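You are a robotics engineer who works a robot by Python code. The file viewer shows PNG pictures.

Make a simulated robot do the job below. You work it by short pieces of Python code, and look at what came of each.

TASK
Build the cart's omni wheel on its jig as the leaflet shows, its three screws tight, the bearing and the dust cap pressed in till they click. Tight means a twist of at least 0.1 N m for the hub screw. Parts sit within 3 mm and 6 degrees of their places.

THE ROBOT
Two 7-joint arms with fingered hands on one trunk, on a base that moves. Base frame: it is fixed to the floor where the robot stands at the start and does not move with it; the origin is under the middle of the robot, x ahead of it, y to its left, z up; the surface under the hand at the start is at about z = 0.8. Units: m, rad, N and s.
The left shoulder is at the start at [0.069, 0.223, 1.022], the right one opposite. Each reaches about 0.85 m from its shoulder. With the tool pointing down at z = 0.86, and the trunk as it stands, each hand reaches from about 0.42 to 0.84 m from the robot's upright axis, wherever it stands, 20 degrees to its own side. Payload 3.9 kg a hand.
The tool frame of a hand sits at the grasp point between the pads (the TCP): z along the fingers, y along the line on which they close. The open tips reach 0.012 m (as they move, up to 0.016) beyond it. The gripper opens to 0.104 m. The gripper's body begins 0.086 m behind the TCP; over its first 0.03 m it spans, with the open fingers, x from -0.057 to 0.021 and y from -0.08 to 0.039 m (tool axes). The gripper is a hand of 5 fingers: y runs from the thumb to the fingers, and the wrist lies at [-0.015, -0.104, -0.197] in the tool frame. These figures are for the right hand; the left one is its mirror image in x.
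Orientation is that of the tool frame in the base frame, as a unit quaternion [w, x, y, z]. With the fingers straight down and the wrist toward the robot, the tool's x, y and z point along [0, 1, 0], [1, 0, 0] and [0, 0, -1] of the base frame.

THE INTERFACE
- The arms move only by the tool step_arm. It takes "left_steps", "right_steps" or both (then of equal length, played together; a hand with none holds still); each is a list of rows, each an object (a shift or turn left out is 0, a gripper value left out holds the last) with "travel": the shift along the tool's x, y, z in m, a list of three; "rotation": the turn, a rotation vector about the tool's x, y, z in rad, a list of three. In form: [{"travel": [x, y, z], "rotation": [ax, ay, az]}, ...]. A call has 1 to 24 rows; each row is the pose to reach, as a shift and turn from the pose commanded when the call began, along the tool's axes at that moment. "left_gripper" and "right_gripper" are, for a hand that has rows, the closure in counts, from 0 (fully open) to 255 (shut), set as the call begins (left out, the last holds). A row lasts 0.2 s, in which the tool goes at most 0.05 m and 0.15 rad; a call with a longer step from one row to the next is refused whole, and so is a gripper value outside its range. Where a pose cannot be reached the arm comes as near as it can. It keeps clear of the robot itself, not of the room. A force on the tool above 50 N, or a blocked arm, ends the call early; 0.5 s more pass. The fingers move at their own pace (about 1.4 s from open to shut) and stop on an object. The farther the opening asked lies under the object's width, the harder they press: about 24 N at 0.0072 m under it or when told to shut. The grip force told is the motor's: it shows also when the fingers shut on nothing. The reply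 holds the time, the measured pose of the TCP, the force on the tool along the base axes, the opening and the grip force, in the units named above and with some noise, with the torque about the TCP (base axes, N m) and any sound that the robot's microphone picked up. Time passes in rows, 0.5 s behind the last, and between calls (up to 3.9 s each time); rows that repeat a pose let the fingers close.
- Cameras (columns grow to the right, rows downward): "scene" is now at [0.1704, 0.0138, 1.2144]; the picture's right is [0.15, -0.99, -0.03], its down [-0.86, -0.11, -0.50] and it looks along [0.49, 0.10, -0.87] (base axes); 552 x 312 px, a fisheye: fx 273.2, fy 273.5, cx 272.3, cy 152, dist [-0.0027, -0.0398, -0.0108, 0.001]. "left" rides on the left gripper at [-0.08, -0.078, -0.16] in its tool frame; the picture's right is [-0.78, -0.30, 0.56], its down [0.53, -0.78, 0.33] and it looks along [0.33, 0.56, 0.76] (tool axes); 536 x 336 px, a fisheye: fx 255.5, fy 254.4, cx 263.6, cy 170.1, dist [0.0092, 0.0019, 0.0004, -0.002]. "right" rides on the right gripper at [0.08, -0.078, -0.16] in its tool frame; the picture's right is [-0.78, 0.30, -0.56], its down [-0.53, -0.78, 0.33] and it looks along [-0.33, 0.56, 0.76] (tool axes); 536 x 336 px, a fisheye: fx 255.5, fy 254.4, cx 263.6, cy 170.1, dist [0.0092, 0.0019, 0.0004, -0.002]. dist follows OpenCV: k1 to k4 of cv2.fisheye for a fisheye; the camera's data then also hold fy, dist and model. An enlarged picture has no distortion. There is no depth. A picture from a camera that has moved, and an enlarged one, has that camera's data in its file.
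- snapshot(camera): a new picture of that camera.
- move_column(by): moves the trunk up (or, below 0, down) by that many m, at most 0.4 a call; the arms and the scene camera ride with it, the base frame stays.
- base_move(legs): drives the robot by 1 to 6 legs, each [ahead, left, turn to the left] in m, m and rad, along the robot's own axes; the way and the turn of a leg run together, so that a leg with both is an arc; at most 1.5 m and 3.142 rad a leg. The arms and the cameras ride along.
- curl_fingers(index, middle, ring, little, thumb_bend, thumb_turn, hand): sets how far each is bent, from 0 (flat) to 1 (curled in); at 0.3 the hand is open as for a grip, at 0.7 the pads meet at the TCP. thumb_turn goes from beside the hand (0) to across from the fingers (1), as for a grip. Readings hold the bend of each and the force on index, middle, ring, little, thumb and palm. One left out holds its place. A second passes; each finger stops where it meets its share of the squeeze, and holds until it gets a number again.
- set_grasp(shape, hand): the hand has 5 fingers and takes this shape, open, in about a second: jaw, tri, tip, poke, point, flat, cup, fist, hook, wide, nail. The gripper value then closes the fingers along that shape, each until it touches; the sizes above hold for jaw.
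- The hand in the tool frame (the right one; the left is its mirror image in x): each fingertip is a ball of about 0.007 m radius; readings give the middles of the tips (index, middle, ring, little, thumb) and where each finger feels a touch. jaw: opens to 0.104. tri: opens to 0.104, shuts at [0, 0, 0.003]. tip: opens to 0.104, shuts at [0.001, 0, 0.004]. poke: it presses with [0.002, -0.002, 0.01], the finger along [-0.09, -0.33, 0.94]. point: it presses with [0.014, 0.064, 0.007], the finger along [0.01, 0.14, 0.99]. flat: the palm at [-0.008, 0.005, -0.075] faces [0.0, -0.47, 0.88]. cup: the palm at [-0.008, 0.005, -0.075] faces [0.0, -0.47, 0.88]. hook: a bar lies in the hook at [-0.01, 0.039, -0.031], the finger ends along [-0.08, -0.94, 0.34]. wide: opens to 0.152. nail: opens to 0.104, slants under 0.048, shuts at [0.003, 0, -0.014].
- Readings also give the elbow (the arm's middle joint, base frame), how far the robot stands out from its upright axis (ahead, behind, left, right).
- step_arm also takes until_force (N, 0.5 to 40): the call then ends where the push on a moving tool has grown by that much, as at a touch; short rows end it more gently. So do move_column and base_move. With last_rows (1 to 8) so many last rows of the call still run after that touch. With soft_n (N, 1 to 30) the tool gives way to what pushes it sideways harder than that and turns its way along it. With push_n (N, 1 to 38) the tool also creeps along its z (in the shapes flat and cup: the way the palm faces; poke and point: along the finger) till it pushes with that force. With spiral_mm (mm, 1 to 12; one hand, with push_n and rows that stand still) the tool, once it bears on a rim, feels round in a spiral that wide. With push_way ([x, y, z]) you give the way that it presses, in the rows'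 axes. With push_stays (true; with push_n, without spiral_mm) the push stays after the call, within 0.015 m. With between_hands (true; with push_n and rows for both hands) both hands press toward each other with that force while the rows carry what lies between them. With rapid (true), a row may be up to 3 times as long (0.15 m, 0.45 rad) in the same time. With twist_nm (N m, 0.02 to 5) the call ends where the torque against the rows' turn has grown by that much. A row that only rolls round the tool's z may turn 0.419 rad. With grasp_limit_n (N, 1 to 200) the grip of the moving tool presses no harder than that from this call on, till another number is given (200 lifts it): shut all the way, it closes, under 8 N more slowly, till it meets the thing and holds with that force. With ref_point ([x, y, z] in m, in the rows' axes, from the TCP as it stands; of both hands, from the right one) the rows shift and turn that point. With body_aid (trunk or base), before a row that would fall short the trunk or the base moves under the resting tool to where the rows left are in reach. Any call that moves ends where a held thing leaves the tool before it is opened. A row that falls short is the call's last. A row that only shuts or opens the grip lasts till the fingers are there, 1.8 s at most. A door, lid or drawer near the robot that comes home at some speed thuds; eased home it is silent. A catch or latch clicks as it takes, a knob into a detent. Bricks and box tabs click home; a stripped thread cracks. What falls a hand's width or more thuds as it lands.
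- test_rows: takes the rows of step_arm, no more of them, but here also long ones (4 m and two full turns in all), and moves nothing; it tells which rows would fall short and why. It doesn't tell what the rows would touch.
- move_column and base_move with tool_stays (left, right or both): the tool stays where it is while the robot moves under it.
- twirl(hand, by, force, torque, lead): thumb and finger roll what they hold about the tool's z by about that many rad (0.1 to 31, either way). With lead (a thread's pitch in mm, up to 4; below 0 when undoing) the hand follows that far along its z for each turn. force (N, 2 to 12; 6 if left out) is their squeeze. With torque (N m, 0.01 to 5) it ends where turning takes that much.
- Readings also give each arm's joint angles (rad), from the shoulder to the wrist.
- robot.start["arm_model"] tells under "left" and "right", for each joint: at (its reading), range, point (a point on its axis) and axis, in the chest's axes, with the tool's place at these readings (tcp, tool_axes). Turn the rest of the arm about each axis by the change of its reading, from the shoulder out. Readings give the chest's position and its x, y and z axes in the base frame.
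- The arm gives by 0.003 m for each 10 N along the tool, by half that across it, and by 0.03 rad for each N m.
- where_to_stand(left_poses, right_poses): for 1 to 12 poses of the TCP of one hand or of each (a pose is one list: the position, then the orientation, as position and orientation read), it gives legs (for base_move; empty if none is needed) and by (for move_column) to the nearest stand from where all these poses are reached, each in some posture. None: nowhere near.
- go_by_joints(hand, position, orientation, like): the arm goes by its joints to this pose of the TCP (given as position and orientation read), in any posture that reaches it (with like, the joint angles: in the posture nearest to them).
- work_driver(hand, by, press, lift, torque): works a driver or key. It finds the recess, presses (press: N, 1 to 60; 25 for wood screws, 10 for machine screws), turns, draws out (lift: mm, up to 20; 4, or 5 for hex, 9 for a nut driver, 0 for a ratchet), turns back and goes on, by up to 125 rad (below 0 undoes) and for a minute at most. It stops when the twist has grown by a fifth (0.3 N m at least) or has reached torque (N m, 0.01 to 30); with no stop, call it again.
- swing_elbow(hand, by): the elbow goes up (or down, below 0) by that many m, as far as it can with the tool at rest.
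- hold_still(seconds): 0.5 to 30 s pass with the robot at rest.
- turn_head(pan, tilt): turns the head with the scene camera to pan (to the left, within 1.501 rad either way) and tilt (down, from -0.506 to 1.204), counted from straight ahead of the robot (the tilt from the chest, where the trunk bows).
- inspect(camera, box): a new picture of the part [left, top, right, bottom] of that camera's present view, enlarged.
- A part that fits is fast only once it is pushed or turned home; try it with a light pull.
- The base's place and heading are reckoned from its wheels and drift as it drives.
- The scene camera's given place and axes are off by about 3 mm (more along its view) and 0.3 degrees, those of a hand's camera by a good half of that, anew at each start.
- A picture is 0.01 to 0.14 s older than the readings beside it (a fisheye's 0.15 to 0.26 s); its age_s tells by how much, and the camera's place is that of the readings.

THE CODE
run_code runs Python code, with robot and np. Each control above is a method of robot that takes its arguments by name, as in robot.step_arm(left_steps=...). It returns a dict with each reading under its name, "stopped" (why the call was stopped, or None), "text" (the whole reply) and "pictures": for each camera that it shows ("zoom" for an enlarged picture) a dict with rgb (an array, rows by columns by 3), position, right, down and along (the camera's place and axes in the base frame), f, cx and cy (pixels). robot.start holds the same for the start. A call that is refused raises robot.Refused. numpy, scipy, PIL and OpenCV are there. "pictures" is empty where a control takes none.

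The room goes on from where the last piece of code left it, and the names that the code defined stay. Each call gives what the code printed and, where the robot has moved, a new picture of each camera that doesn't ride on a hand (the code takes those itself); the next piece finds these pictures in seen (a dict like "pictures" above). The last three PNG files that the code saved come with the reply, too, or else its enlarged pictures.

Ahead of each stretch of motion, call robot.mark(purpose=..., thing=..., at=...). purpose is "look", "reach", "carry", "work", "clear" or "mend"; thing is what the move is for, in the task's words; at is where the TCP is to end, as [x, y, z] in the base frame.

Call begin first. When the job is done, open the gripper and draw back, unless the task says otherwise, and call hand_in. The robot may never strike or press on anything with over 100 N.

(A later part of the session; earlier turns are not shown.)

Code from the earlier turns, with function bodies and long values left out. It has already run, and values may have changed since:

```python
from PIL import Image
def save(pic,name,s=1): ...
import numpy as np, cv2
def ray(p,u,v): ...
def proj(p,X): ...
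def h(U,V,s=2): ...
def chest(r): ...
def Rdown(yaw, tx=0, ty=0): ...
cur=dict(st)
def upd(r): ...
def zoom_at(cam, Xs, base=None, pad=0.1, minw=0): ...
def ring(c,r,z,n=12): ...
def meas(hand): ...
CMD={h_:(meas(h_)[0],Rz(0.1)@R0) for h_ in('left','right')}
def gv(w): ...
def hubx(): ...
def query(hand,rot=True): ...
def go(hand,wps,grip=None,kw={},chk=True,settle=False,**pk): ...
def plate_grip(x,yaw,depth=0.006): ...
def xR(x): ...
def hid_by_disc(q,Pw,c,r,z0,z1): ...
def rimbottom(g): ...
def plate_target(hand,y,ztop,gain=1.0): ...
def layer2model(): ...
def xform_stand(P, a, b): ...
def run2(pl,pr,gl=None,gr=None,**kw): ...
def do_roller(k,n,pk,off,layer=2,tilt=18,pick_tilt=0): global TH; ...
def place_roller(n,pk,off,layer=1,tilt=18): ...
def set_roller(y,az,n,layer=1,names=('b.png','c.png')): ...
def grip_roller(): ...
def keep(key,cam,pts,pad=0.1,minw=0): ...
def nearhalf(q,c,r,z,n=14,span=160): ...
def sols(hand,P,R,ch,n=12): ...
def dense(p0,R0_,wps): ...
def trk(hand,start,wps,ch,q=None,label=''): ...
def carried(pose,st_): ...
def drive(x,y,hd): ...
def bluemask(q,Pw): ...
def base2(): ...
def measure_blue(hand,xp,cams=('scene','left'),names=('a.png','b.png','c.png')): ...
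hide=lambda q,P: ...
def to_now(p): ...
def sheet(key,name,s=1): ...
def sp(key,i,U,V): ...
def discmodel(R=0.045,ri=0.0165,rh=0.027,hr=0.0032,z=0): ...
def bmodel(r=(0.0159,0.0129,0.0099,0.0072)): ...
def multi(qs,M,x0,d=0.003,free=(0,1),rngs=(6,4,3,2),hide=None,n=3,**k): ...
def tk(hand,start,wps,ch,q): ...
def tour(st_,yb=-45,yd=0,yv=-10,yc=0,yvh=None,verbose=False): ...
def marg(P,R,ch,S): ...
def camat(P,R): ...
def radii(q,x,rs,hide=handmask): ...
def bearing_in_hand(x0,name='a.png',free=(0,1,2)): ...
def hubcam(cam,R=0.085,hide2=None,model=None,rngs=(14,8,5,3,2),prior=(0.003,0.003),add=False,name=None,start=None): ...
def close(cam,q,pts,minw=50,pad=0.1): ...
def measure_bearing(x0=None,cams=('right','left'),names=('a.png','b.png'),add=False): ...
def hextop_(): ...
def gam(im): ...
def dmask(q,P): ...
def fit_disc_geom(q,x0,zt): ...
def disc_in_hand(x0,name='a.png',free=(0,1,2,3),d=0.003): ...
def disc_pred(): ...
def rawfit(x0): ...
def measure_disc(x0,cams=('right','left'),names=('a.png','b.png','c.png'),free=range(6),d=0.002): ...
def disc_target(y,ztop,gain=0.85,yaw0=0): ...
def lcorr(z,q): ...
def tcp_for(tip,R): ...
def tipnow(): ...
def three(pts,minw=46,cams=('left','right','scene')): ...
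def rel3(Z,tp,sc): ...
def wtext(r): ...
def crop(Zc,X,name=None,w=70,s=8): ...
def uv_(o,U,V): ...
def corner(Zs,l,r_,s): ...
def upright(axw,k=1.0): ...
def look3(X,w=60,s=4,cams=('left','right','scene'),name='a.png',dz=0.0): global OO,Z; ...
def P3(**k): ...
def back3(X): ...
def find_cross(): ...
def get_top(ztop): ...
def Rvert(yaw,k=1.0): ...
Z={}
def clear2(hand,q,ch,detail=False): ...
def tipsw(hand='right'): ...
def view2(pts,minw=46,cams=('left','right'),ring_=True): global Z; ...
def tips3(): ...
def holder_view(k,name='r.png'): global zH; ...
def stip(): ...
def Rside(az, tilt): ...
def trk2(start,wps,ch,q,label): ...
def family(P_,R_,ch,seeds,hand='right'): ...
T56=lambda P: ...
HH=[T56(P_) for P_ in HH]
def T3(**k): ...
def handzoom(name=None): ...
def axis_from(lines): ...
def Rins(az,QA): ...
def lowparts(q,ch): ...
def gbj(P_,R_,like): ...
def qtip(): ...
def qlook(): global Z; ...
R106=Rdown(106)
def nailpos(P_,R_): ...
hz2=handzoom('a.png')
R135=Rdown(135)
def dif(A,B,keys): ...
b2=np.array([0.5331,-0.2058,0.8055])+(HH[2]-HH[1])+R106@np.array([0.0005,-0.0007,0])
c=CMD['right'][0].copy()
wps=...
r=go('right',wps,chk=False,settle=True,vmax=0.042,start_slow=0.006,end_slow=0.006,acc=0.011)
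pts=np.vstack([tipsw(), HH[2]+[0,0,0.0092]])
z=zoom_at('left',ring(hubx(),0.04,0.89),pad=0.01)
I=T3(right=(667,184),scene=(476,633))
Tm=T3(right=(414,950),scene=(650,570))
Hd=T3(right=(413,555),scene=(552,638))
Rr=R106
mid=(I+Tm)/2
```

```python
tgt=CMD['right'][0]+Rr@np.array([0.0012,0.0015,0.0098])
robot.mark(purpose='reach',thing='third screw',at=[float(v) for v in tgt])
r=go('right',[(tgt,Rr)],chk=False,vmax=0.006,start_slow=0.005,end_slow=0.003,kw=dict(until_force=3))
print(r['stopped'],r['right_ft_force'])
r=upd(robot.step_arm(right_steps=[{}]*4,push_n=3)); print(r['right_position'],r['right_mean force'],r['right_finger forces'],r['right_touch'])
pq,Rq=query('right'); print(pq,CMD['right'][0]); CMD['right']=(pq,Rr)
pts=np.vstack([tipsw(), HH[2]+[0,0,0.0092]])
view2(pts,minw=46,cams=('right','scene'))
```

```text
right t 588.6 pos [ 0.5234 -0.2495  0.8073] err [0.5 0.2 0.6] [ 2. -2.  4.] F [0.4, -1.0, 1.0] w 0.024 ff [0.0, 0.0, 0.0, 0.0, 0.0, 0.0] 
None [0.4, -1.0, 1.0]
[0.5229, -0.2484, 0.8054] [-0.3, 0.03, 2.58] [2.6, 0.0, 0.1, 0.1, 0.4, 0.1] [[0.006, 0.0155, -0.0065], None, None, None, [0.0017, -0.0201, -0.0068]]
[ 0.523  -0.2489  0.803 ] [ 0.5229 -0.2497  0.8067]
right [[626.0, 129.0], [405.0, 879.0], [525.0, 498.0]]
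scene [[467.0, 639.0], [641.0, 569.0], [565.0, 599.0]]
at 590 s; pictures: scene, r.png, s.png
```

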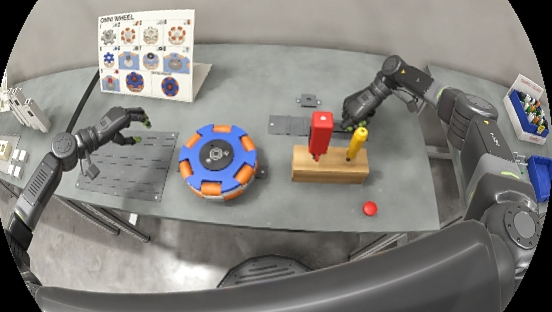

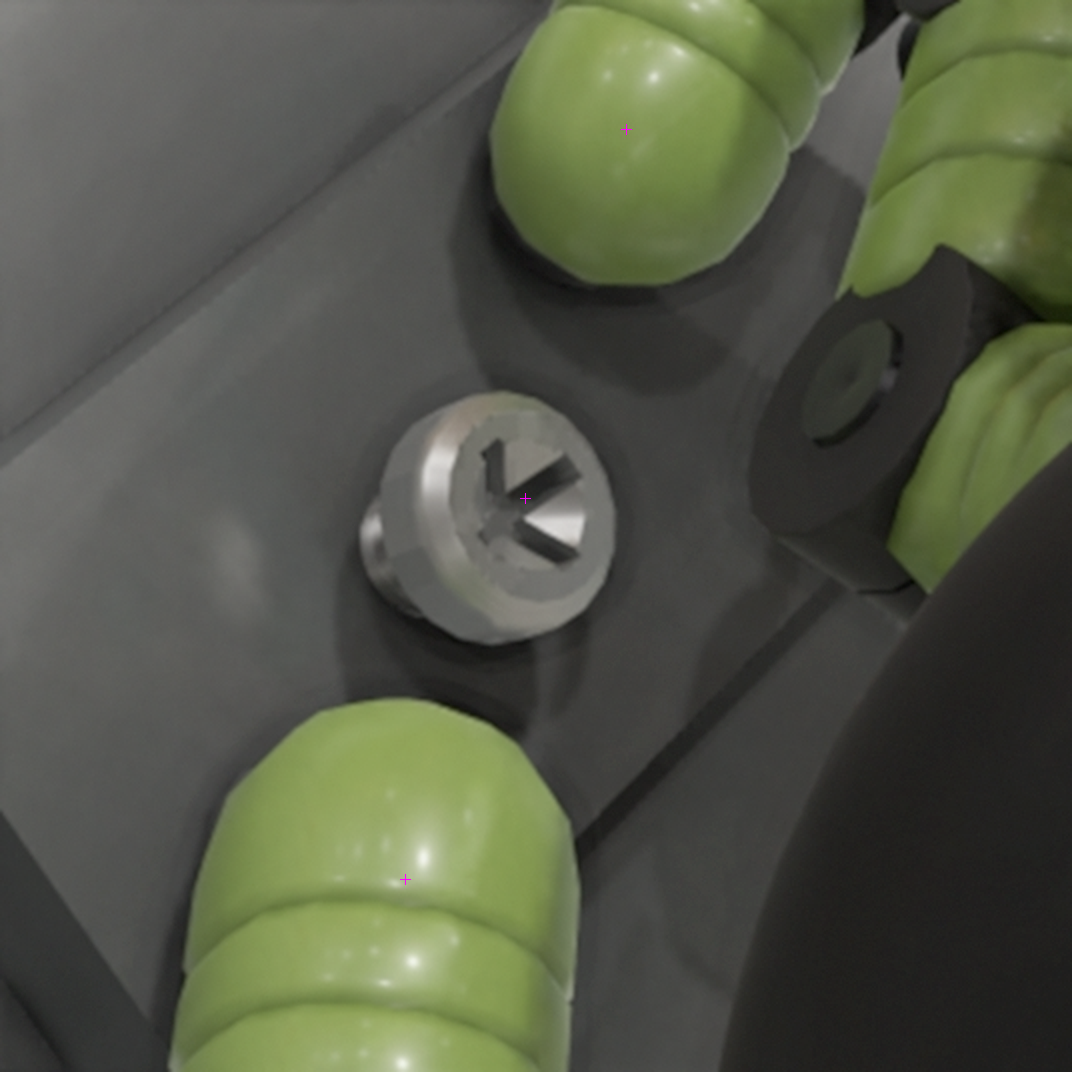

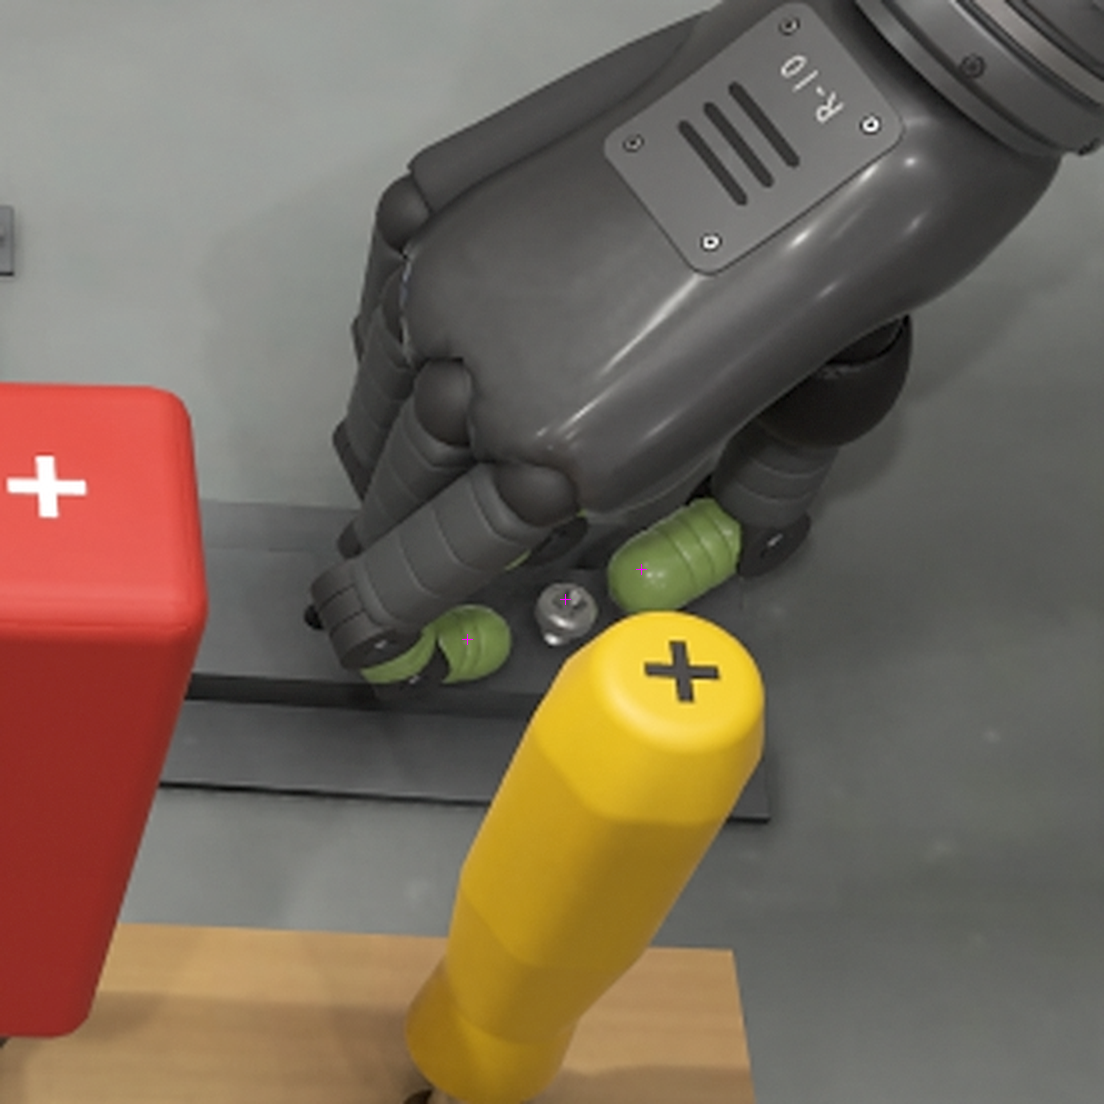

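```python
r=upd(robot.step_arm(right_steps=[{}]*6,right_gripper=255,grasp_limit_n=5,push_n=3)); print(r['right_position'],r['right_grip_width'],r['right_finger forces'],r['right_touch'])
pq,Rq=query('right'); print(pq); CMD['right']=(pq,Rr)
hz0=handzoom()
robot.mark(purpose='carry',thing='third screw',at=[float(v) for v in pq+[0,0,0.007]])
r=go('right',[(pq+[0,0,0.007],Rr)],chk=False,vmax=0.004,start_slow=0.002,end_slow=0.002)
print(r['right_finger forces'],r['right_touch'],r['right_fingertips'])
hz1=handzoom('a.png')
a=np.hstack([hz2['rgb'][60:260,260:460],hz0['rgb'][60:260,260:460],hz1['rgb'][60:260,260:460]])
a=(255*(a/255.)**0.7).astype(np.uint8)
Image.fromarray(a).resize((1500,500),Image.LANCZOS).save('b.png')
```

```text
[0.5232, -0.2483, 0.8053] 0.0061 [7.0, 0.0, 0.0, 0.1, 4.4, 0.0] [[0.0046, 0.0057, -0.0096], None, None, None, [0.0027, -0.0071, -0.0136]]
[ 0.5232 -0.249   0.8043]
right t 592.5 pos [ 0.5225 -0.2495  0.8117] err [-0.7 -0.5  0.4] [ 0. -2.  4.] F [-0.4, 0.6, -1.0] w 0.005 ff [4.2, 0.0, 0.0, 0.1, 3.6, 0.1] 
[4.2, 0.0, 0.0, 0.1, 3.6, 0.1] [[0.0023, 0.0041, -0.012], None, None, None, [0.0033, -0.0072, -0.014]] [[0.004, 0.0074, -0.0127], [-0.0081, -0.0036, -0.0573], [-0.0256, -0.0072, -0.0642], [-0.0369, -0.0062, -0.0689], [0.003, -0.0132, -0.0146]]
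at 593 s; pictures: scene, a.png, b.png
```

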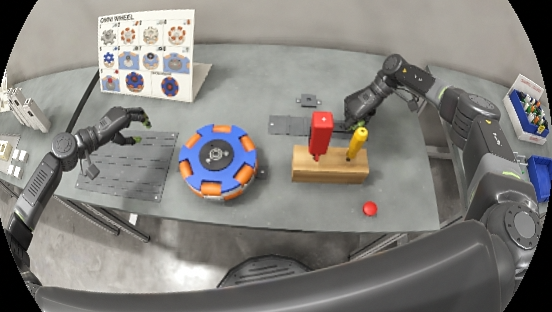

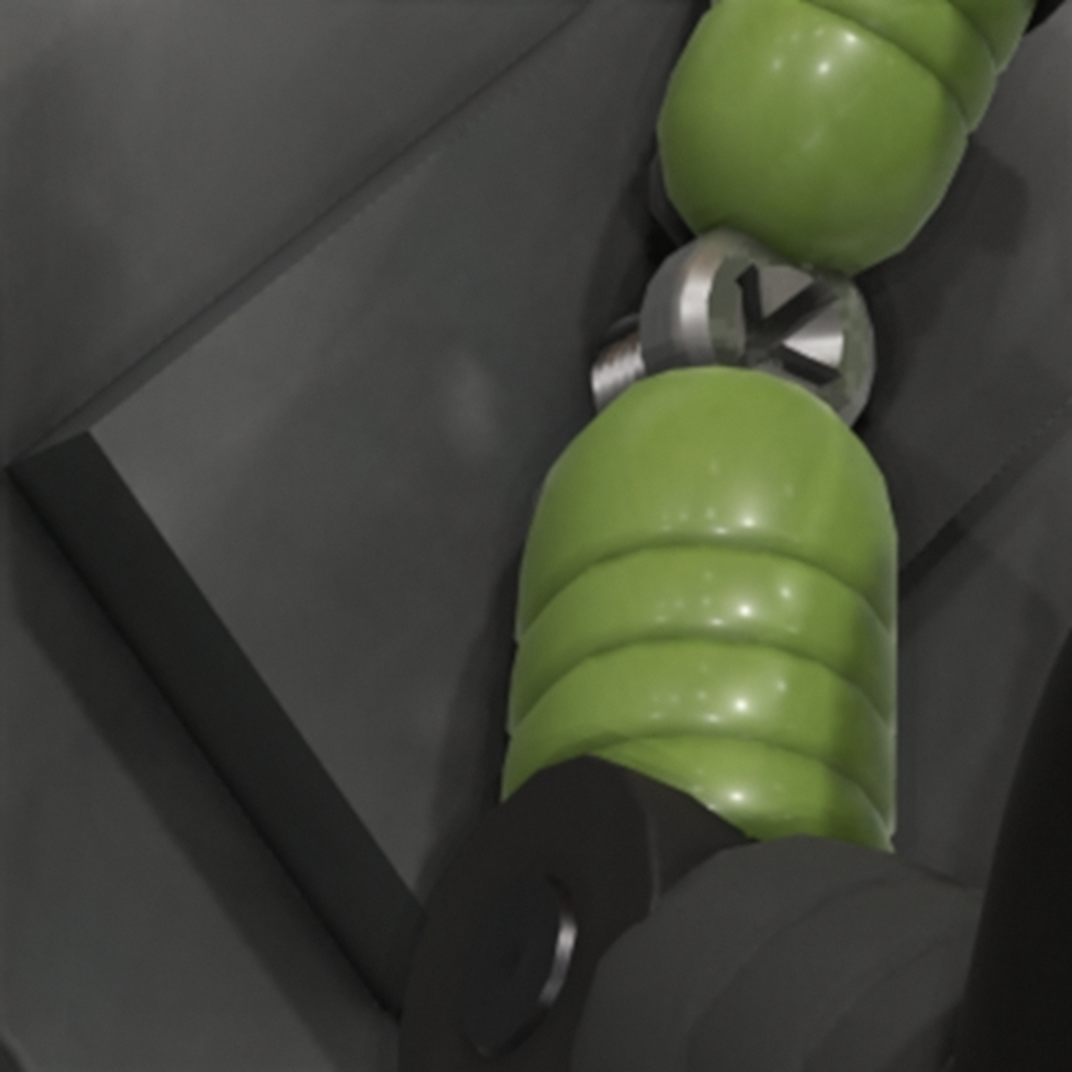

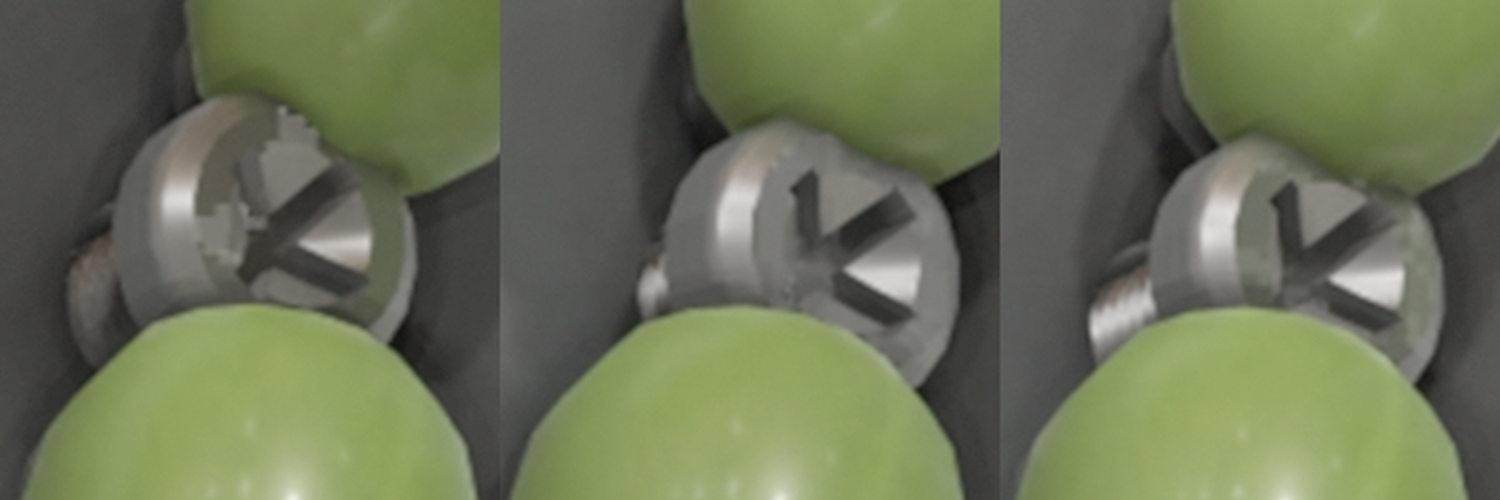

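```python
r=upd(robot.hold_still(seconds=1.5)); print(r['clock'],r['right_finger forces'],r['right_touch'],r['right_fingertips'],r['right_grip_width'])
hz2=handzoom('a.png')
a=np.hstack([hz0['rgb'][60:260,260:460],hz1['rgb'][60:260,260:460],hz2['rgb'][60:260,260:460]])
a=(255*(a/255.)**0.7).astype(np.uint8)
Image.fromarray(a).resize((1500,500),Image.LANCZOS).save('b.png')
z=zoom_at('scene',tipsw(),minw=20); save(z,'c.png',2)
```

```text
594.0 [4.1, 0.1, 0.0, 0.0, 3.8, 0.0] [[0.0022, 0.0039, -0.0112], None, None, None, [0.0033, -0.0072, -0.0138]] [[0.004, 0.0074, -0.0127], [-0.0081, -0.0036, -0.0573], [-0.0256, -0.0072, -0.0642], [-0.0369, -0.0062, -0.0689], [0.003, -0.0132, -0.0146]] 0.005
at 594 s; pictures: scene, a.png, b.png, c.png
```

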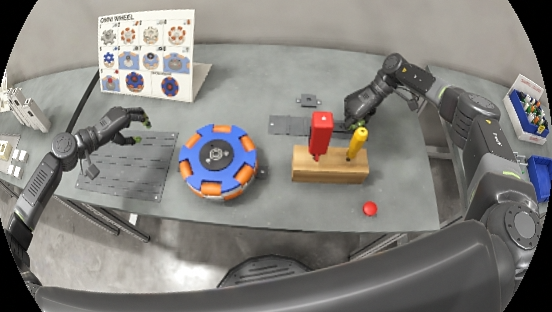

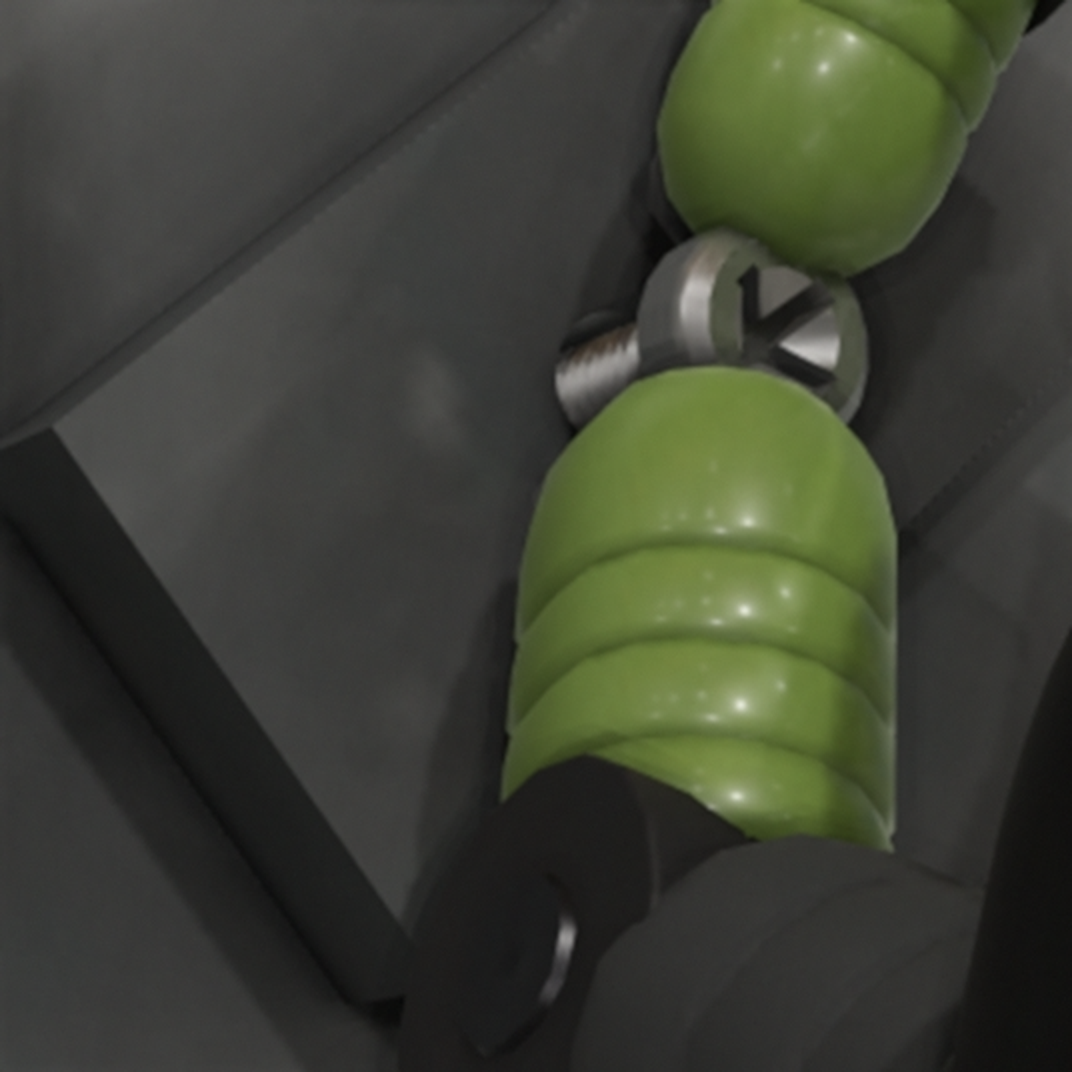

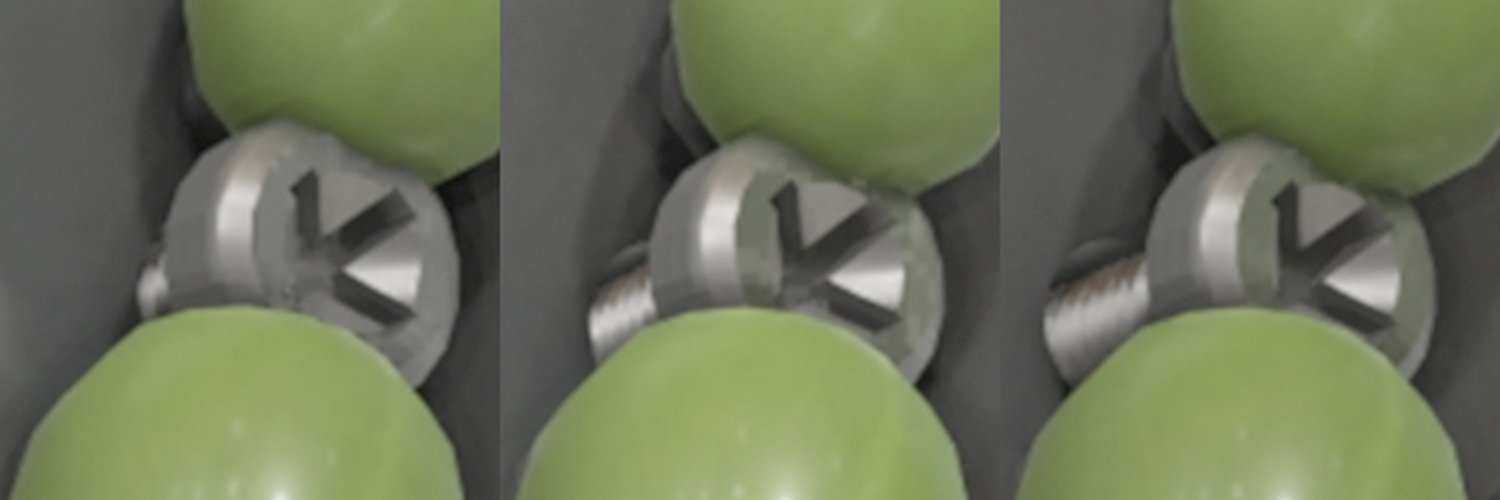

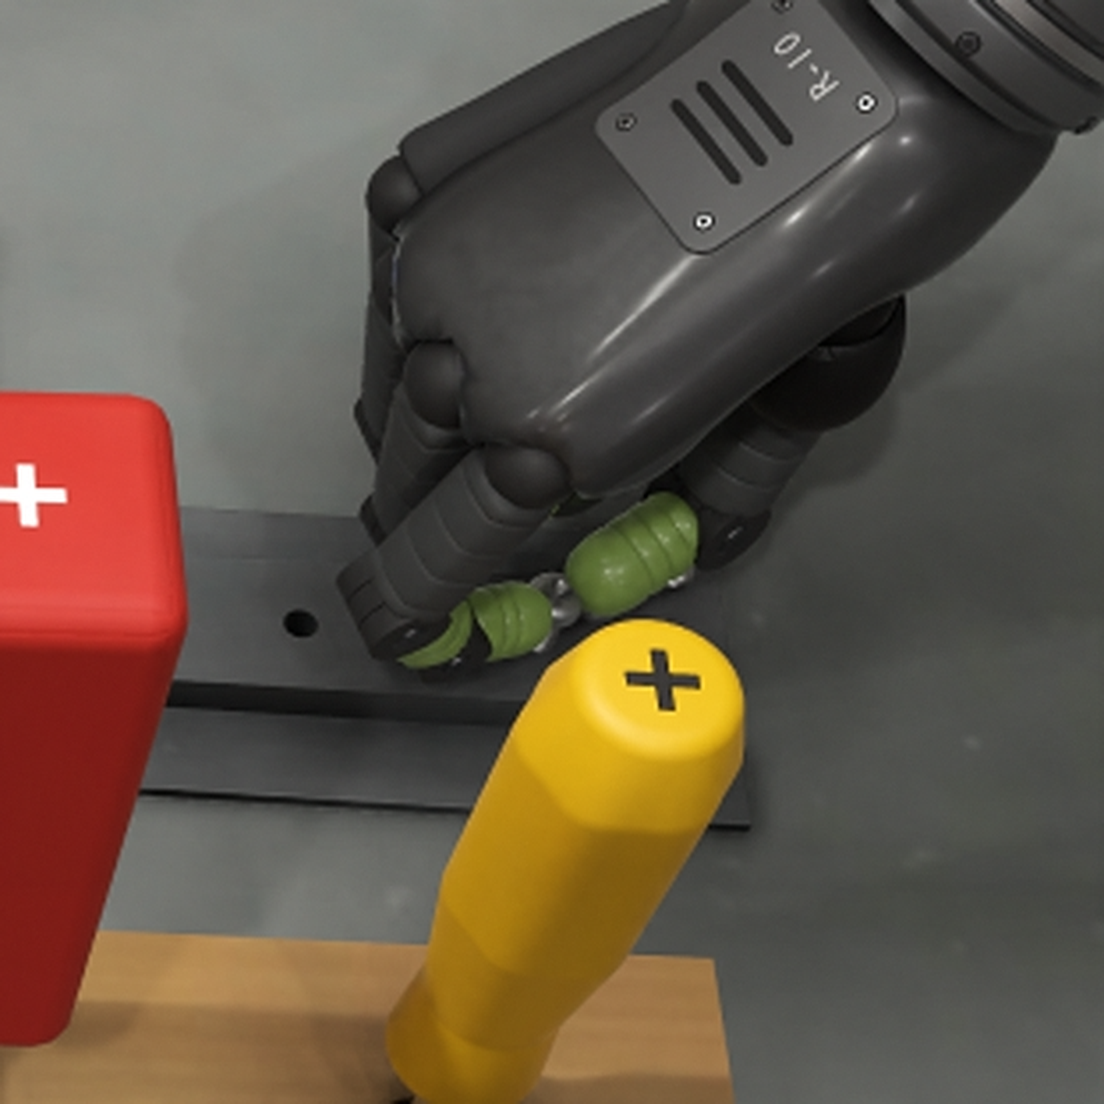

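```python
b=CMD['right'][0].copy()
r=go('right',[(b+[0,0,0.018],R106)],chk=False,vmax=0.008,start_slow=0.004,end_slow=0.004)
print(r['right_finger forces'],r['right_touch'],r['right_fingertips'])
hz3=handzoom('a.png')
a=np.hstack([hz1['rgb'][60:260,260:460],hz2['rgb'][60:260,260:460],hz3['rgb'][60:260,260:460]])
a=(255*(a/255.)**0.7).astype(np.uint8)
Image.fromarray(a).resize((1500,500),Image.LANCZOS).save('b.png')
z=zoom_at('left',tipsw(),minw=20); save(z,'c.png',2)
```

```text
right t 595.1 pos [ 0.5227 -0.2481  0.8286] err [-0.5  0.9 -0.7] [ 0. -2.  4.] F [0.3, -0.1, 0.5] w 0.0035 ff [7.5, 0.0, 0.1, 0.0, 4.5, 0.1] 
[7.5, 0.0, 0.1, 0.0, 4.5, 0.1] [[0.0028, 0.0028, -0.0093], None, None, None, [0.001, -0.0076, -0.0081]] [[0.0043, 0.0068, -0.0137], [-0.0081, -0.0036, -0.0573], [-0.0253, -0.0044, -0.0648], [-0.0369, -0.0062, -0.0689], [0.0019, -0.0116, -0.015]]
at 595 s; pictures: scene, a.png, b.png, c.png
```

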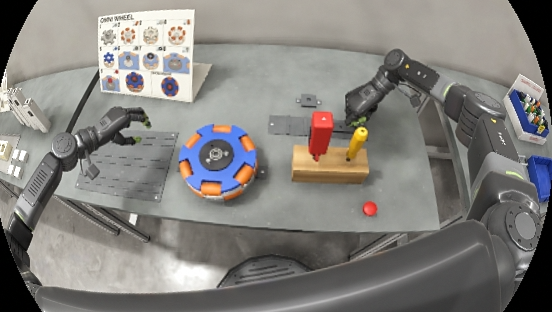

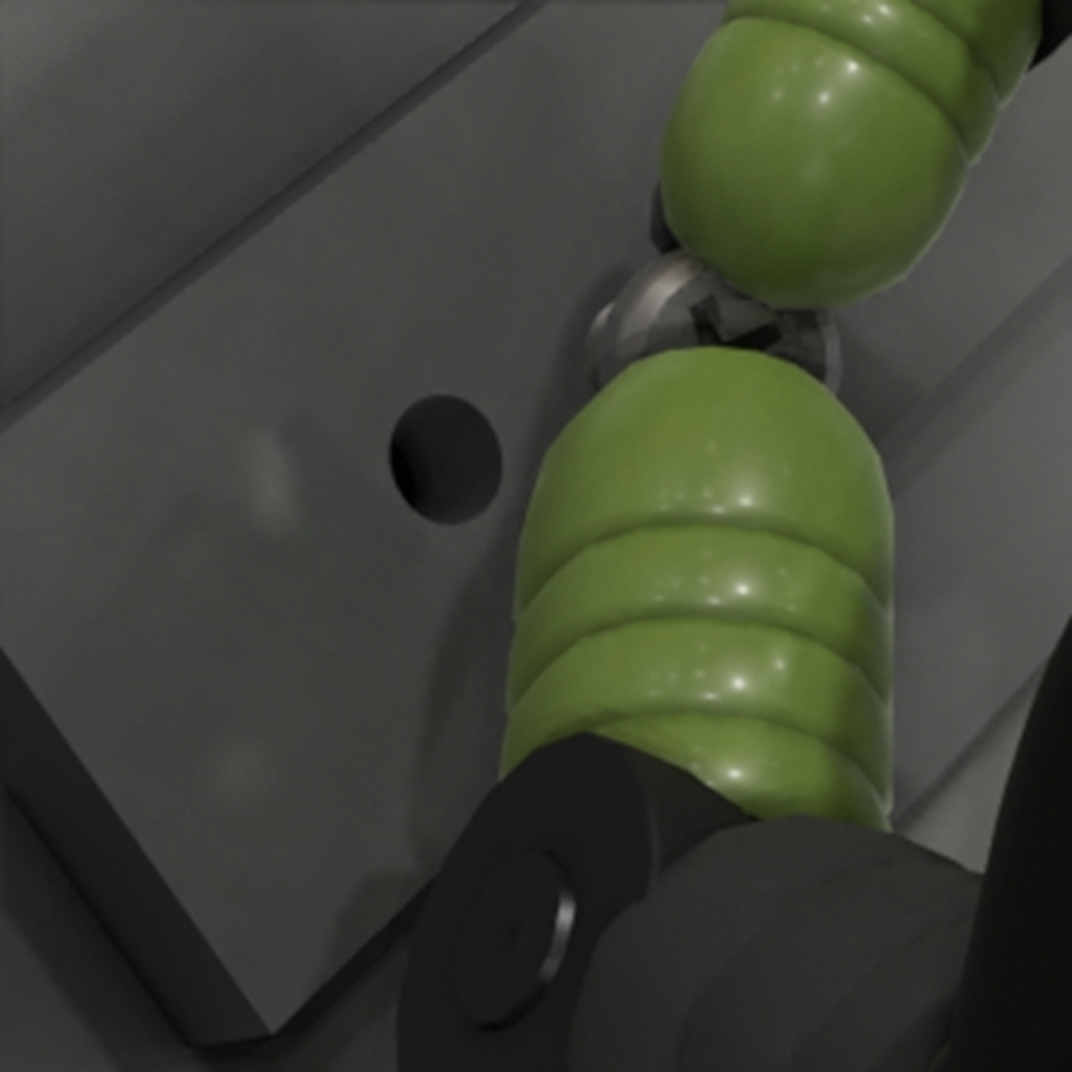

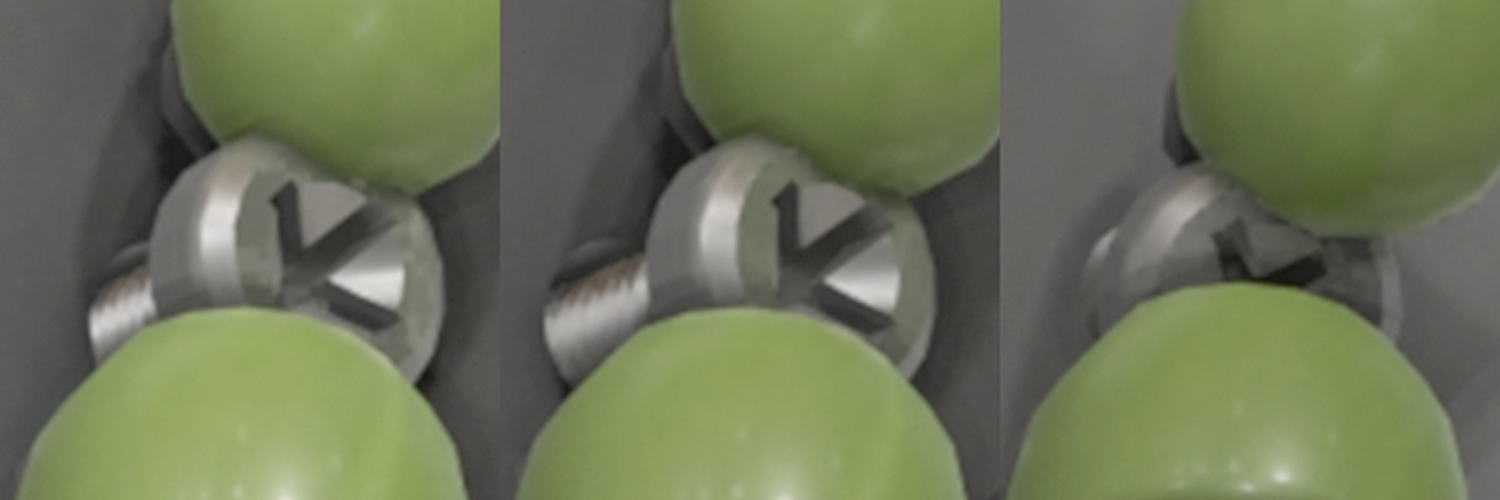

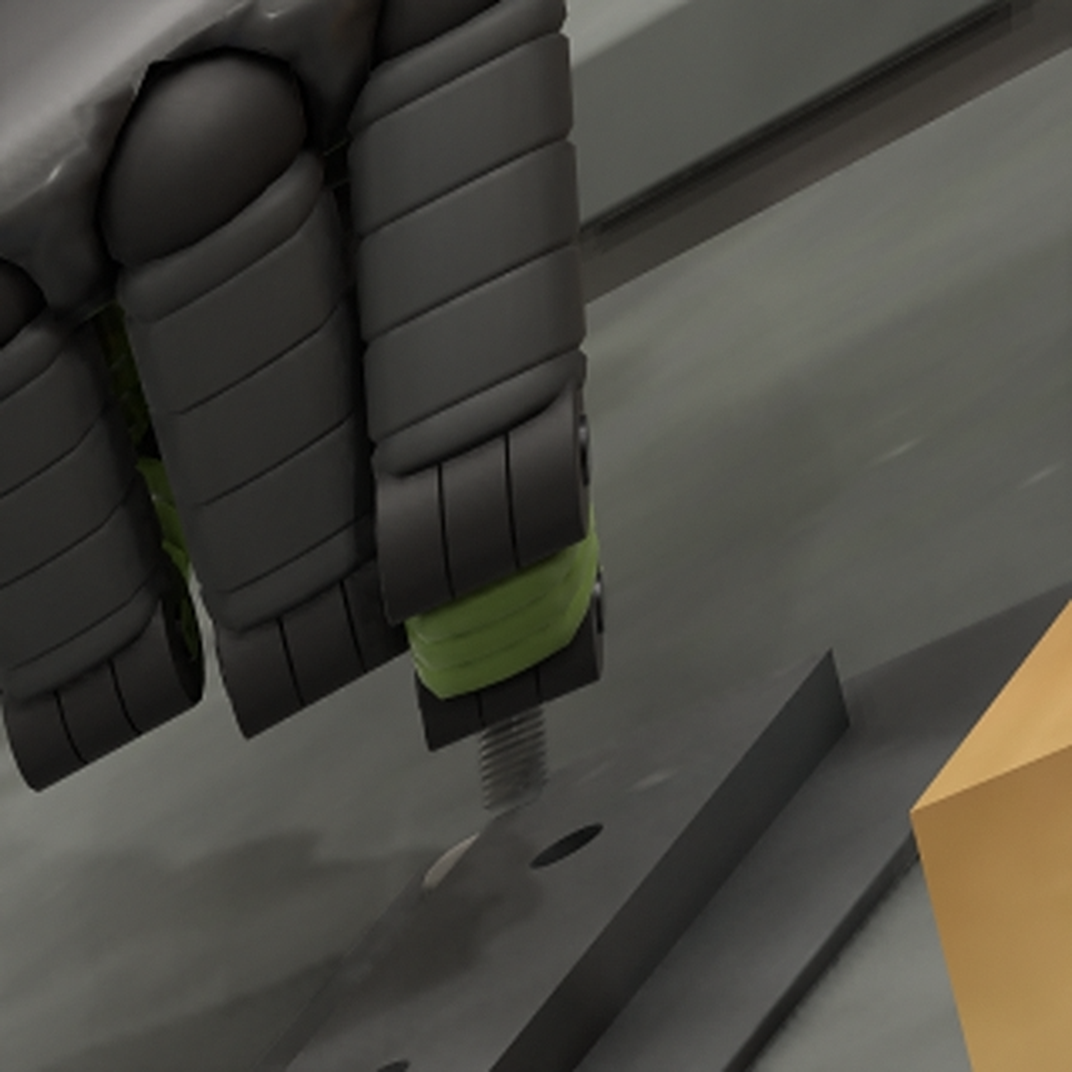

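```python
p,R=meas('right')
view2(np.array([p+R@[0.002,-0.0025,-0.010],p+R@[0.0,-0.0025,0.007],HH[2]]),minw=24,cams=('left','right','scene'))
hz4=handzoom()
print(np.abs(hz4['rgb'][100:220,280:440].astype(int)-hz3['rgb'][100:220,280:440]).mean())
```

```text
left [[483.0, 449.0], [501.0, 610.0], [544.0, 677.0]]
right [[651.0, 461.0], [497.0, 550.0], [376.0, 565.0]]
scene [[587.0, 554.0], [556.0, 600.0], [548.0, 636.0]]
6.802638888888889
at 595 s; pictures: l.png, r.png, s.png
```

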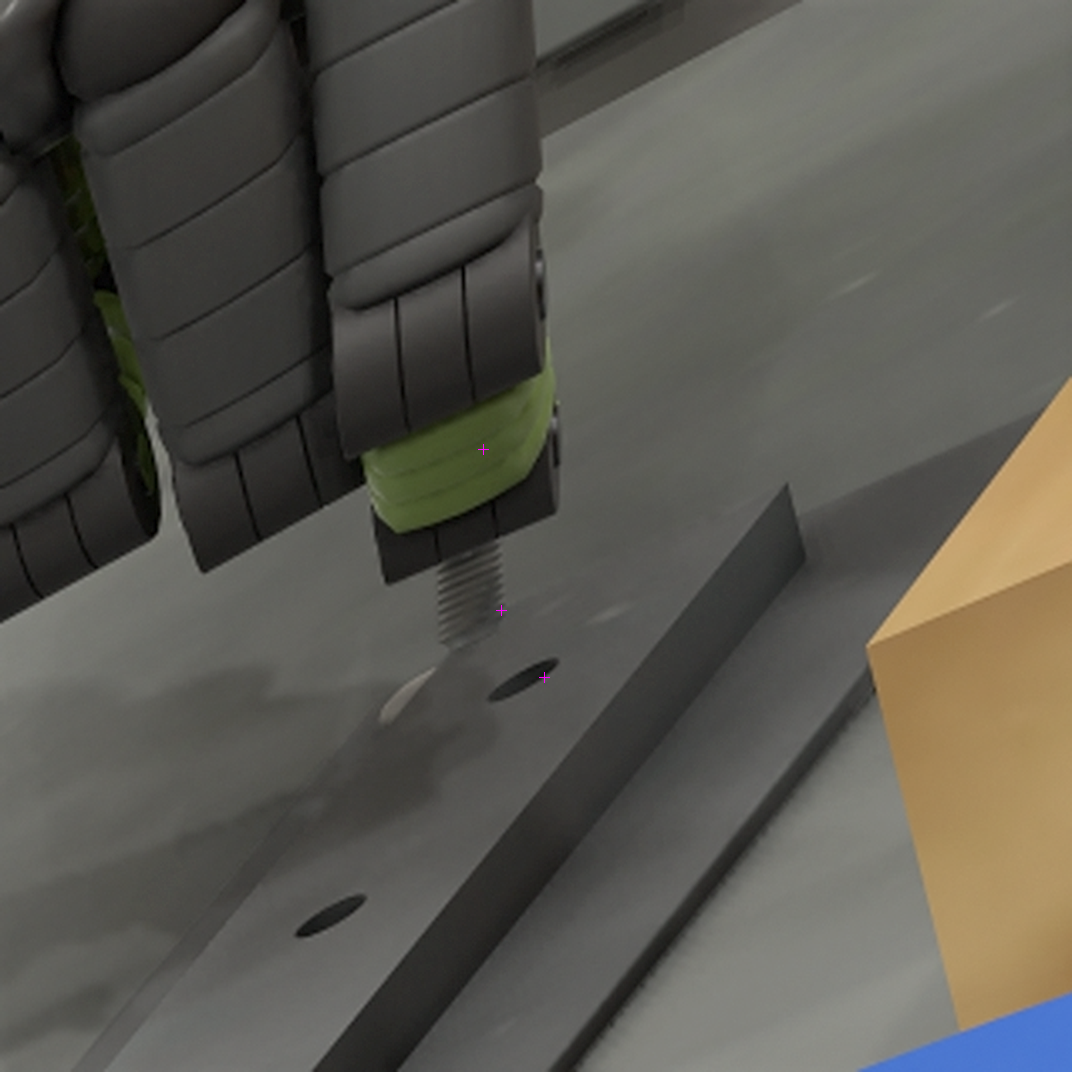

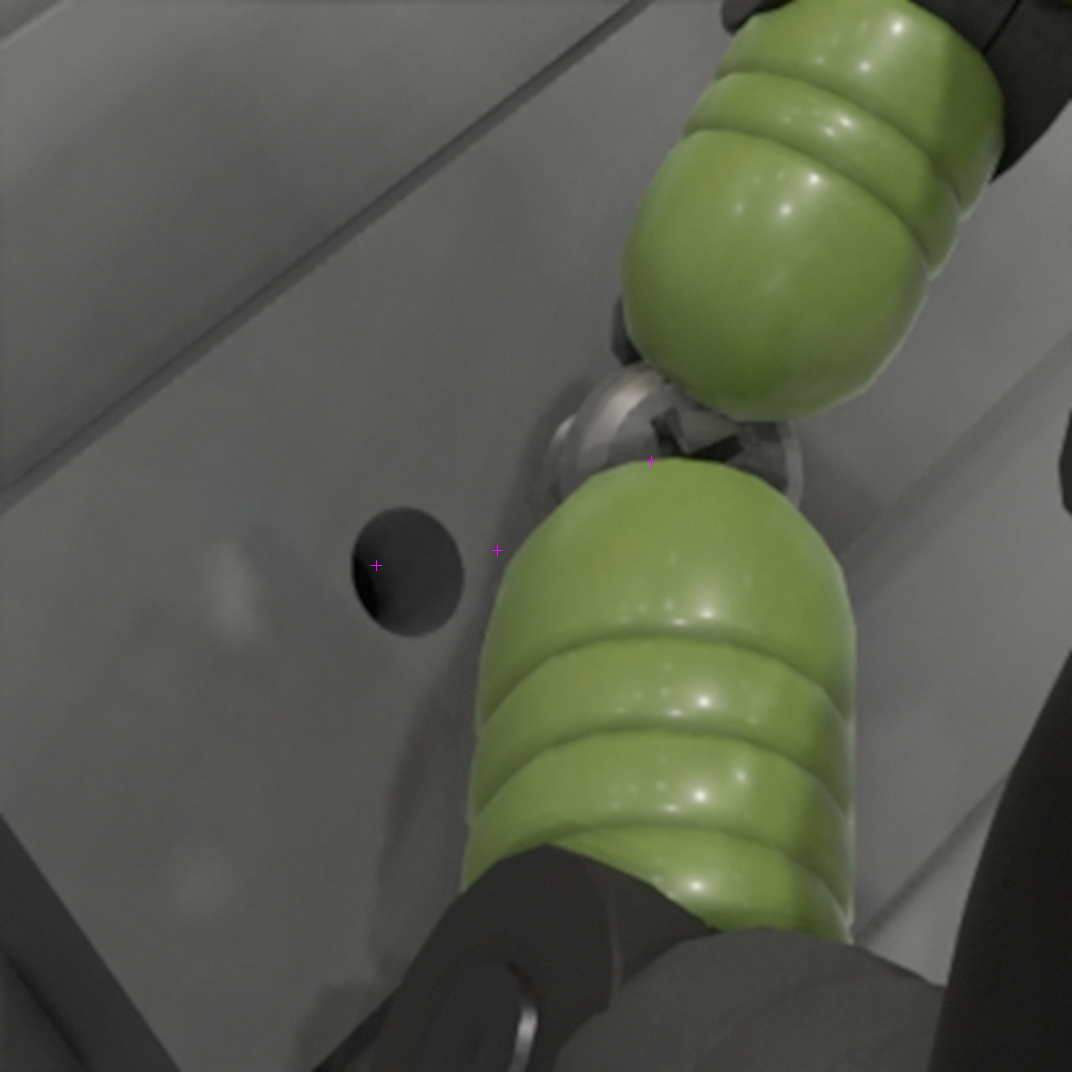

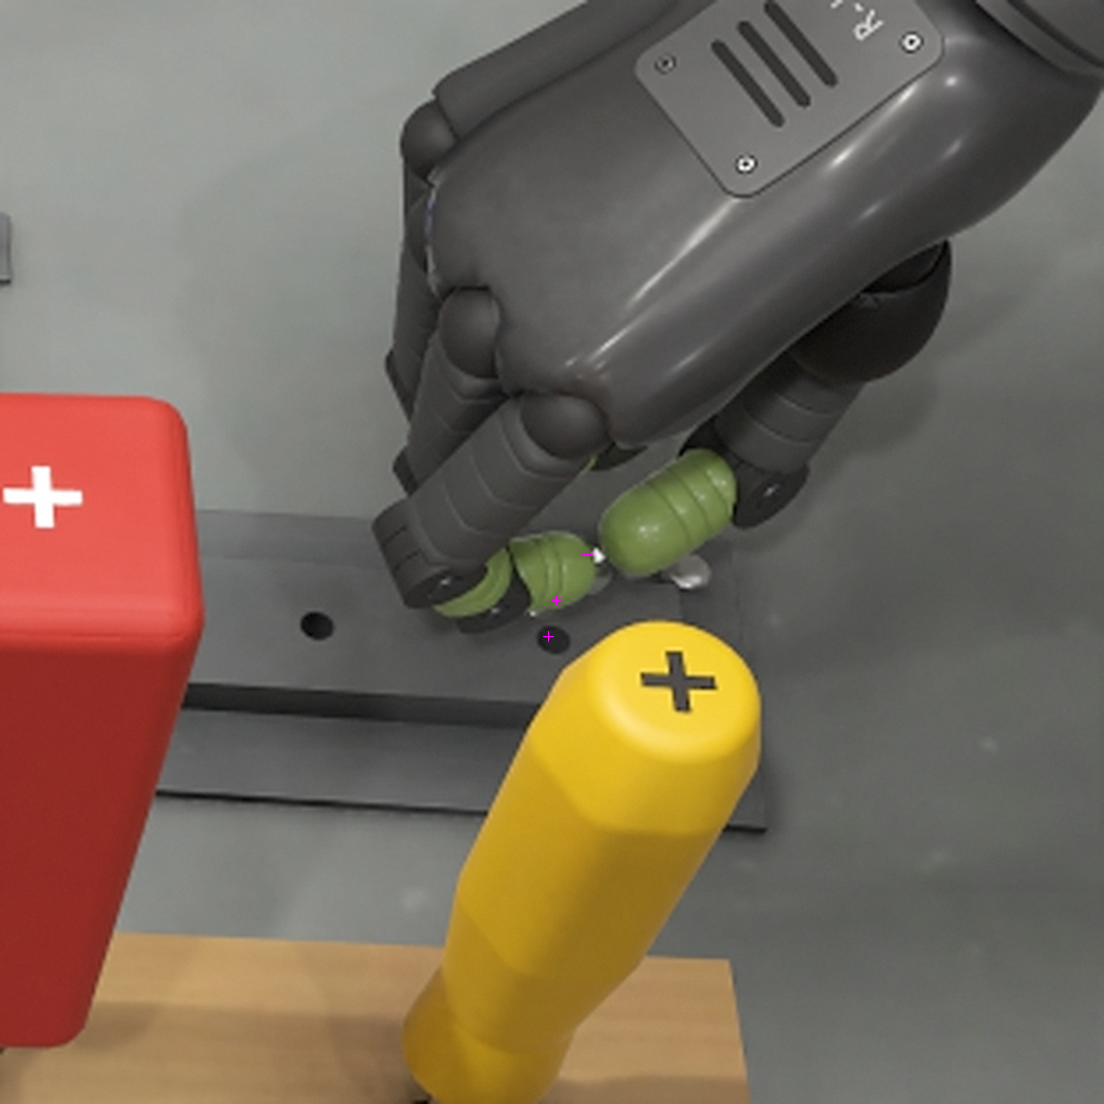

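```python
Tp=T3(left=(473,630),right=(598,468)); Ho=T3(left=(523,680),right=(408,571)); Ho2=T3(left=(523,680),right=(408,571),scene=(554,639))
print('tip in tool',np.round(R.T@(Tp-p)*1000,1),'hole-tip',np.round((Ho-Tp)*1000,1),np.round(R.T@(Ho-Tp)*1000,1))
# head top: on the right cam's ray, 17.8 mm from the tip
q=Z['right']; d=ray(q,*h(693,468)); d=np.array(d).ravel(); o=q['position']
for s in np.arange(0.180,0.205,0.001):
    X=o+d/np.linalg.norm(d)*s
    if abs(np.linalg.norm(X-Tp)-0.0178)<0.0012: print(s,np.round(R.T@(X-p)*1000,1),np.round(np.linalg.norm(X-Tp)*1000,1),np.round((proj(Z['scene'],X[None])+0.5)*2-0.5),np.round((proj(Z['left'],X[None])+0.5)*2-0.5))
print(np.round((proj(Z['scene'],Tp[None])+0.5)*2-0.5))
for c_,box in (('left',(400,480,600,720)),('right',(500,330,850,560)),('scene',(500,510,640,660))):
    im=Image.open(c_[0]+'.png').crop(box); k=900/im.size[0]; im=im.resize((900,int(im.size[1]*k)),Image.LANCZOS); a=np.array(im); a=(255*(a/255.)**0.7).astype(np.uint8); Image.fromarray(a).save('z'+c_[0]+'.png')
```

```text
[ 0.5245 -0.244   0.8231] [0.16 0.16]
[ 0.523  -0.2503  0.8132] [0.16 0.16]
[ 0.5223 -0.251   0.813 ] [1.06 0.93 1.87]
tip in tool [-2.8  3.4  5.5] hole-tip [-1.4 -6.2 -9.8] [ 3.2 -5.6  9.8]
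0.186 [  0.8  -2.7 -11.8] 18.7 [[587. 543.]] [[464. 441.]]
0.187 [  0.3  -2.2 -11. ] 17.8 [[583. 544.]] [[462. 452.]]
0.188 [ -0.1  -1.8 -10.2] 16.8 [[578. 546.]] [[459. 463.]]
[[524. 594.]]
at 595 s; pictures: zl.png, zr.png, zs.png
```

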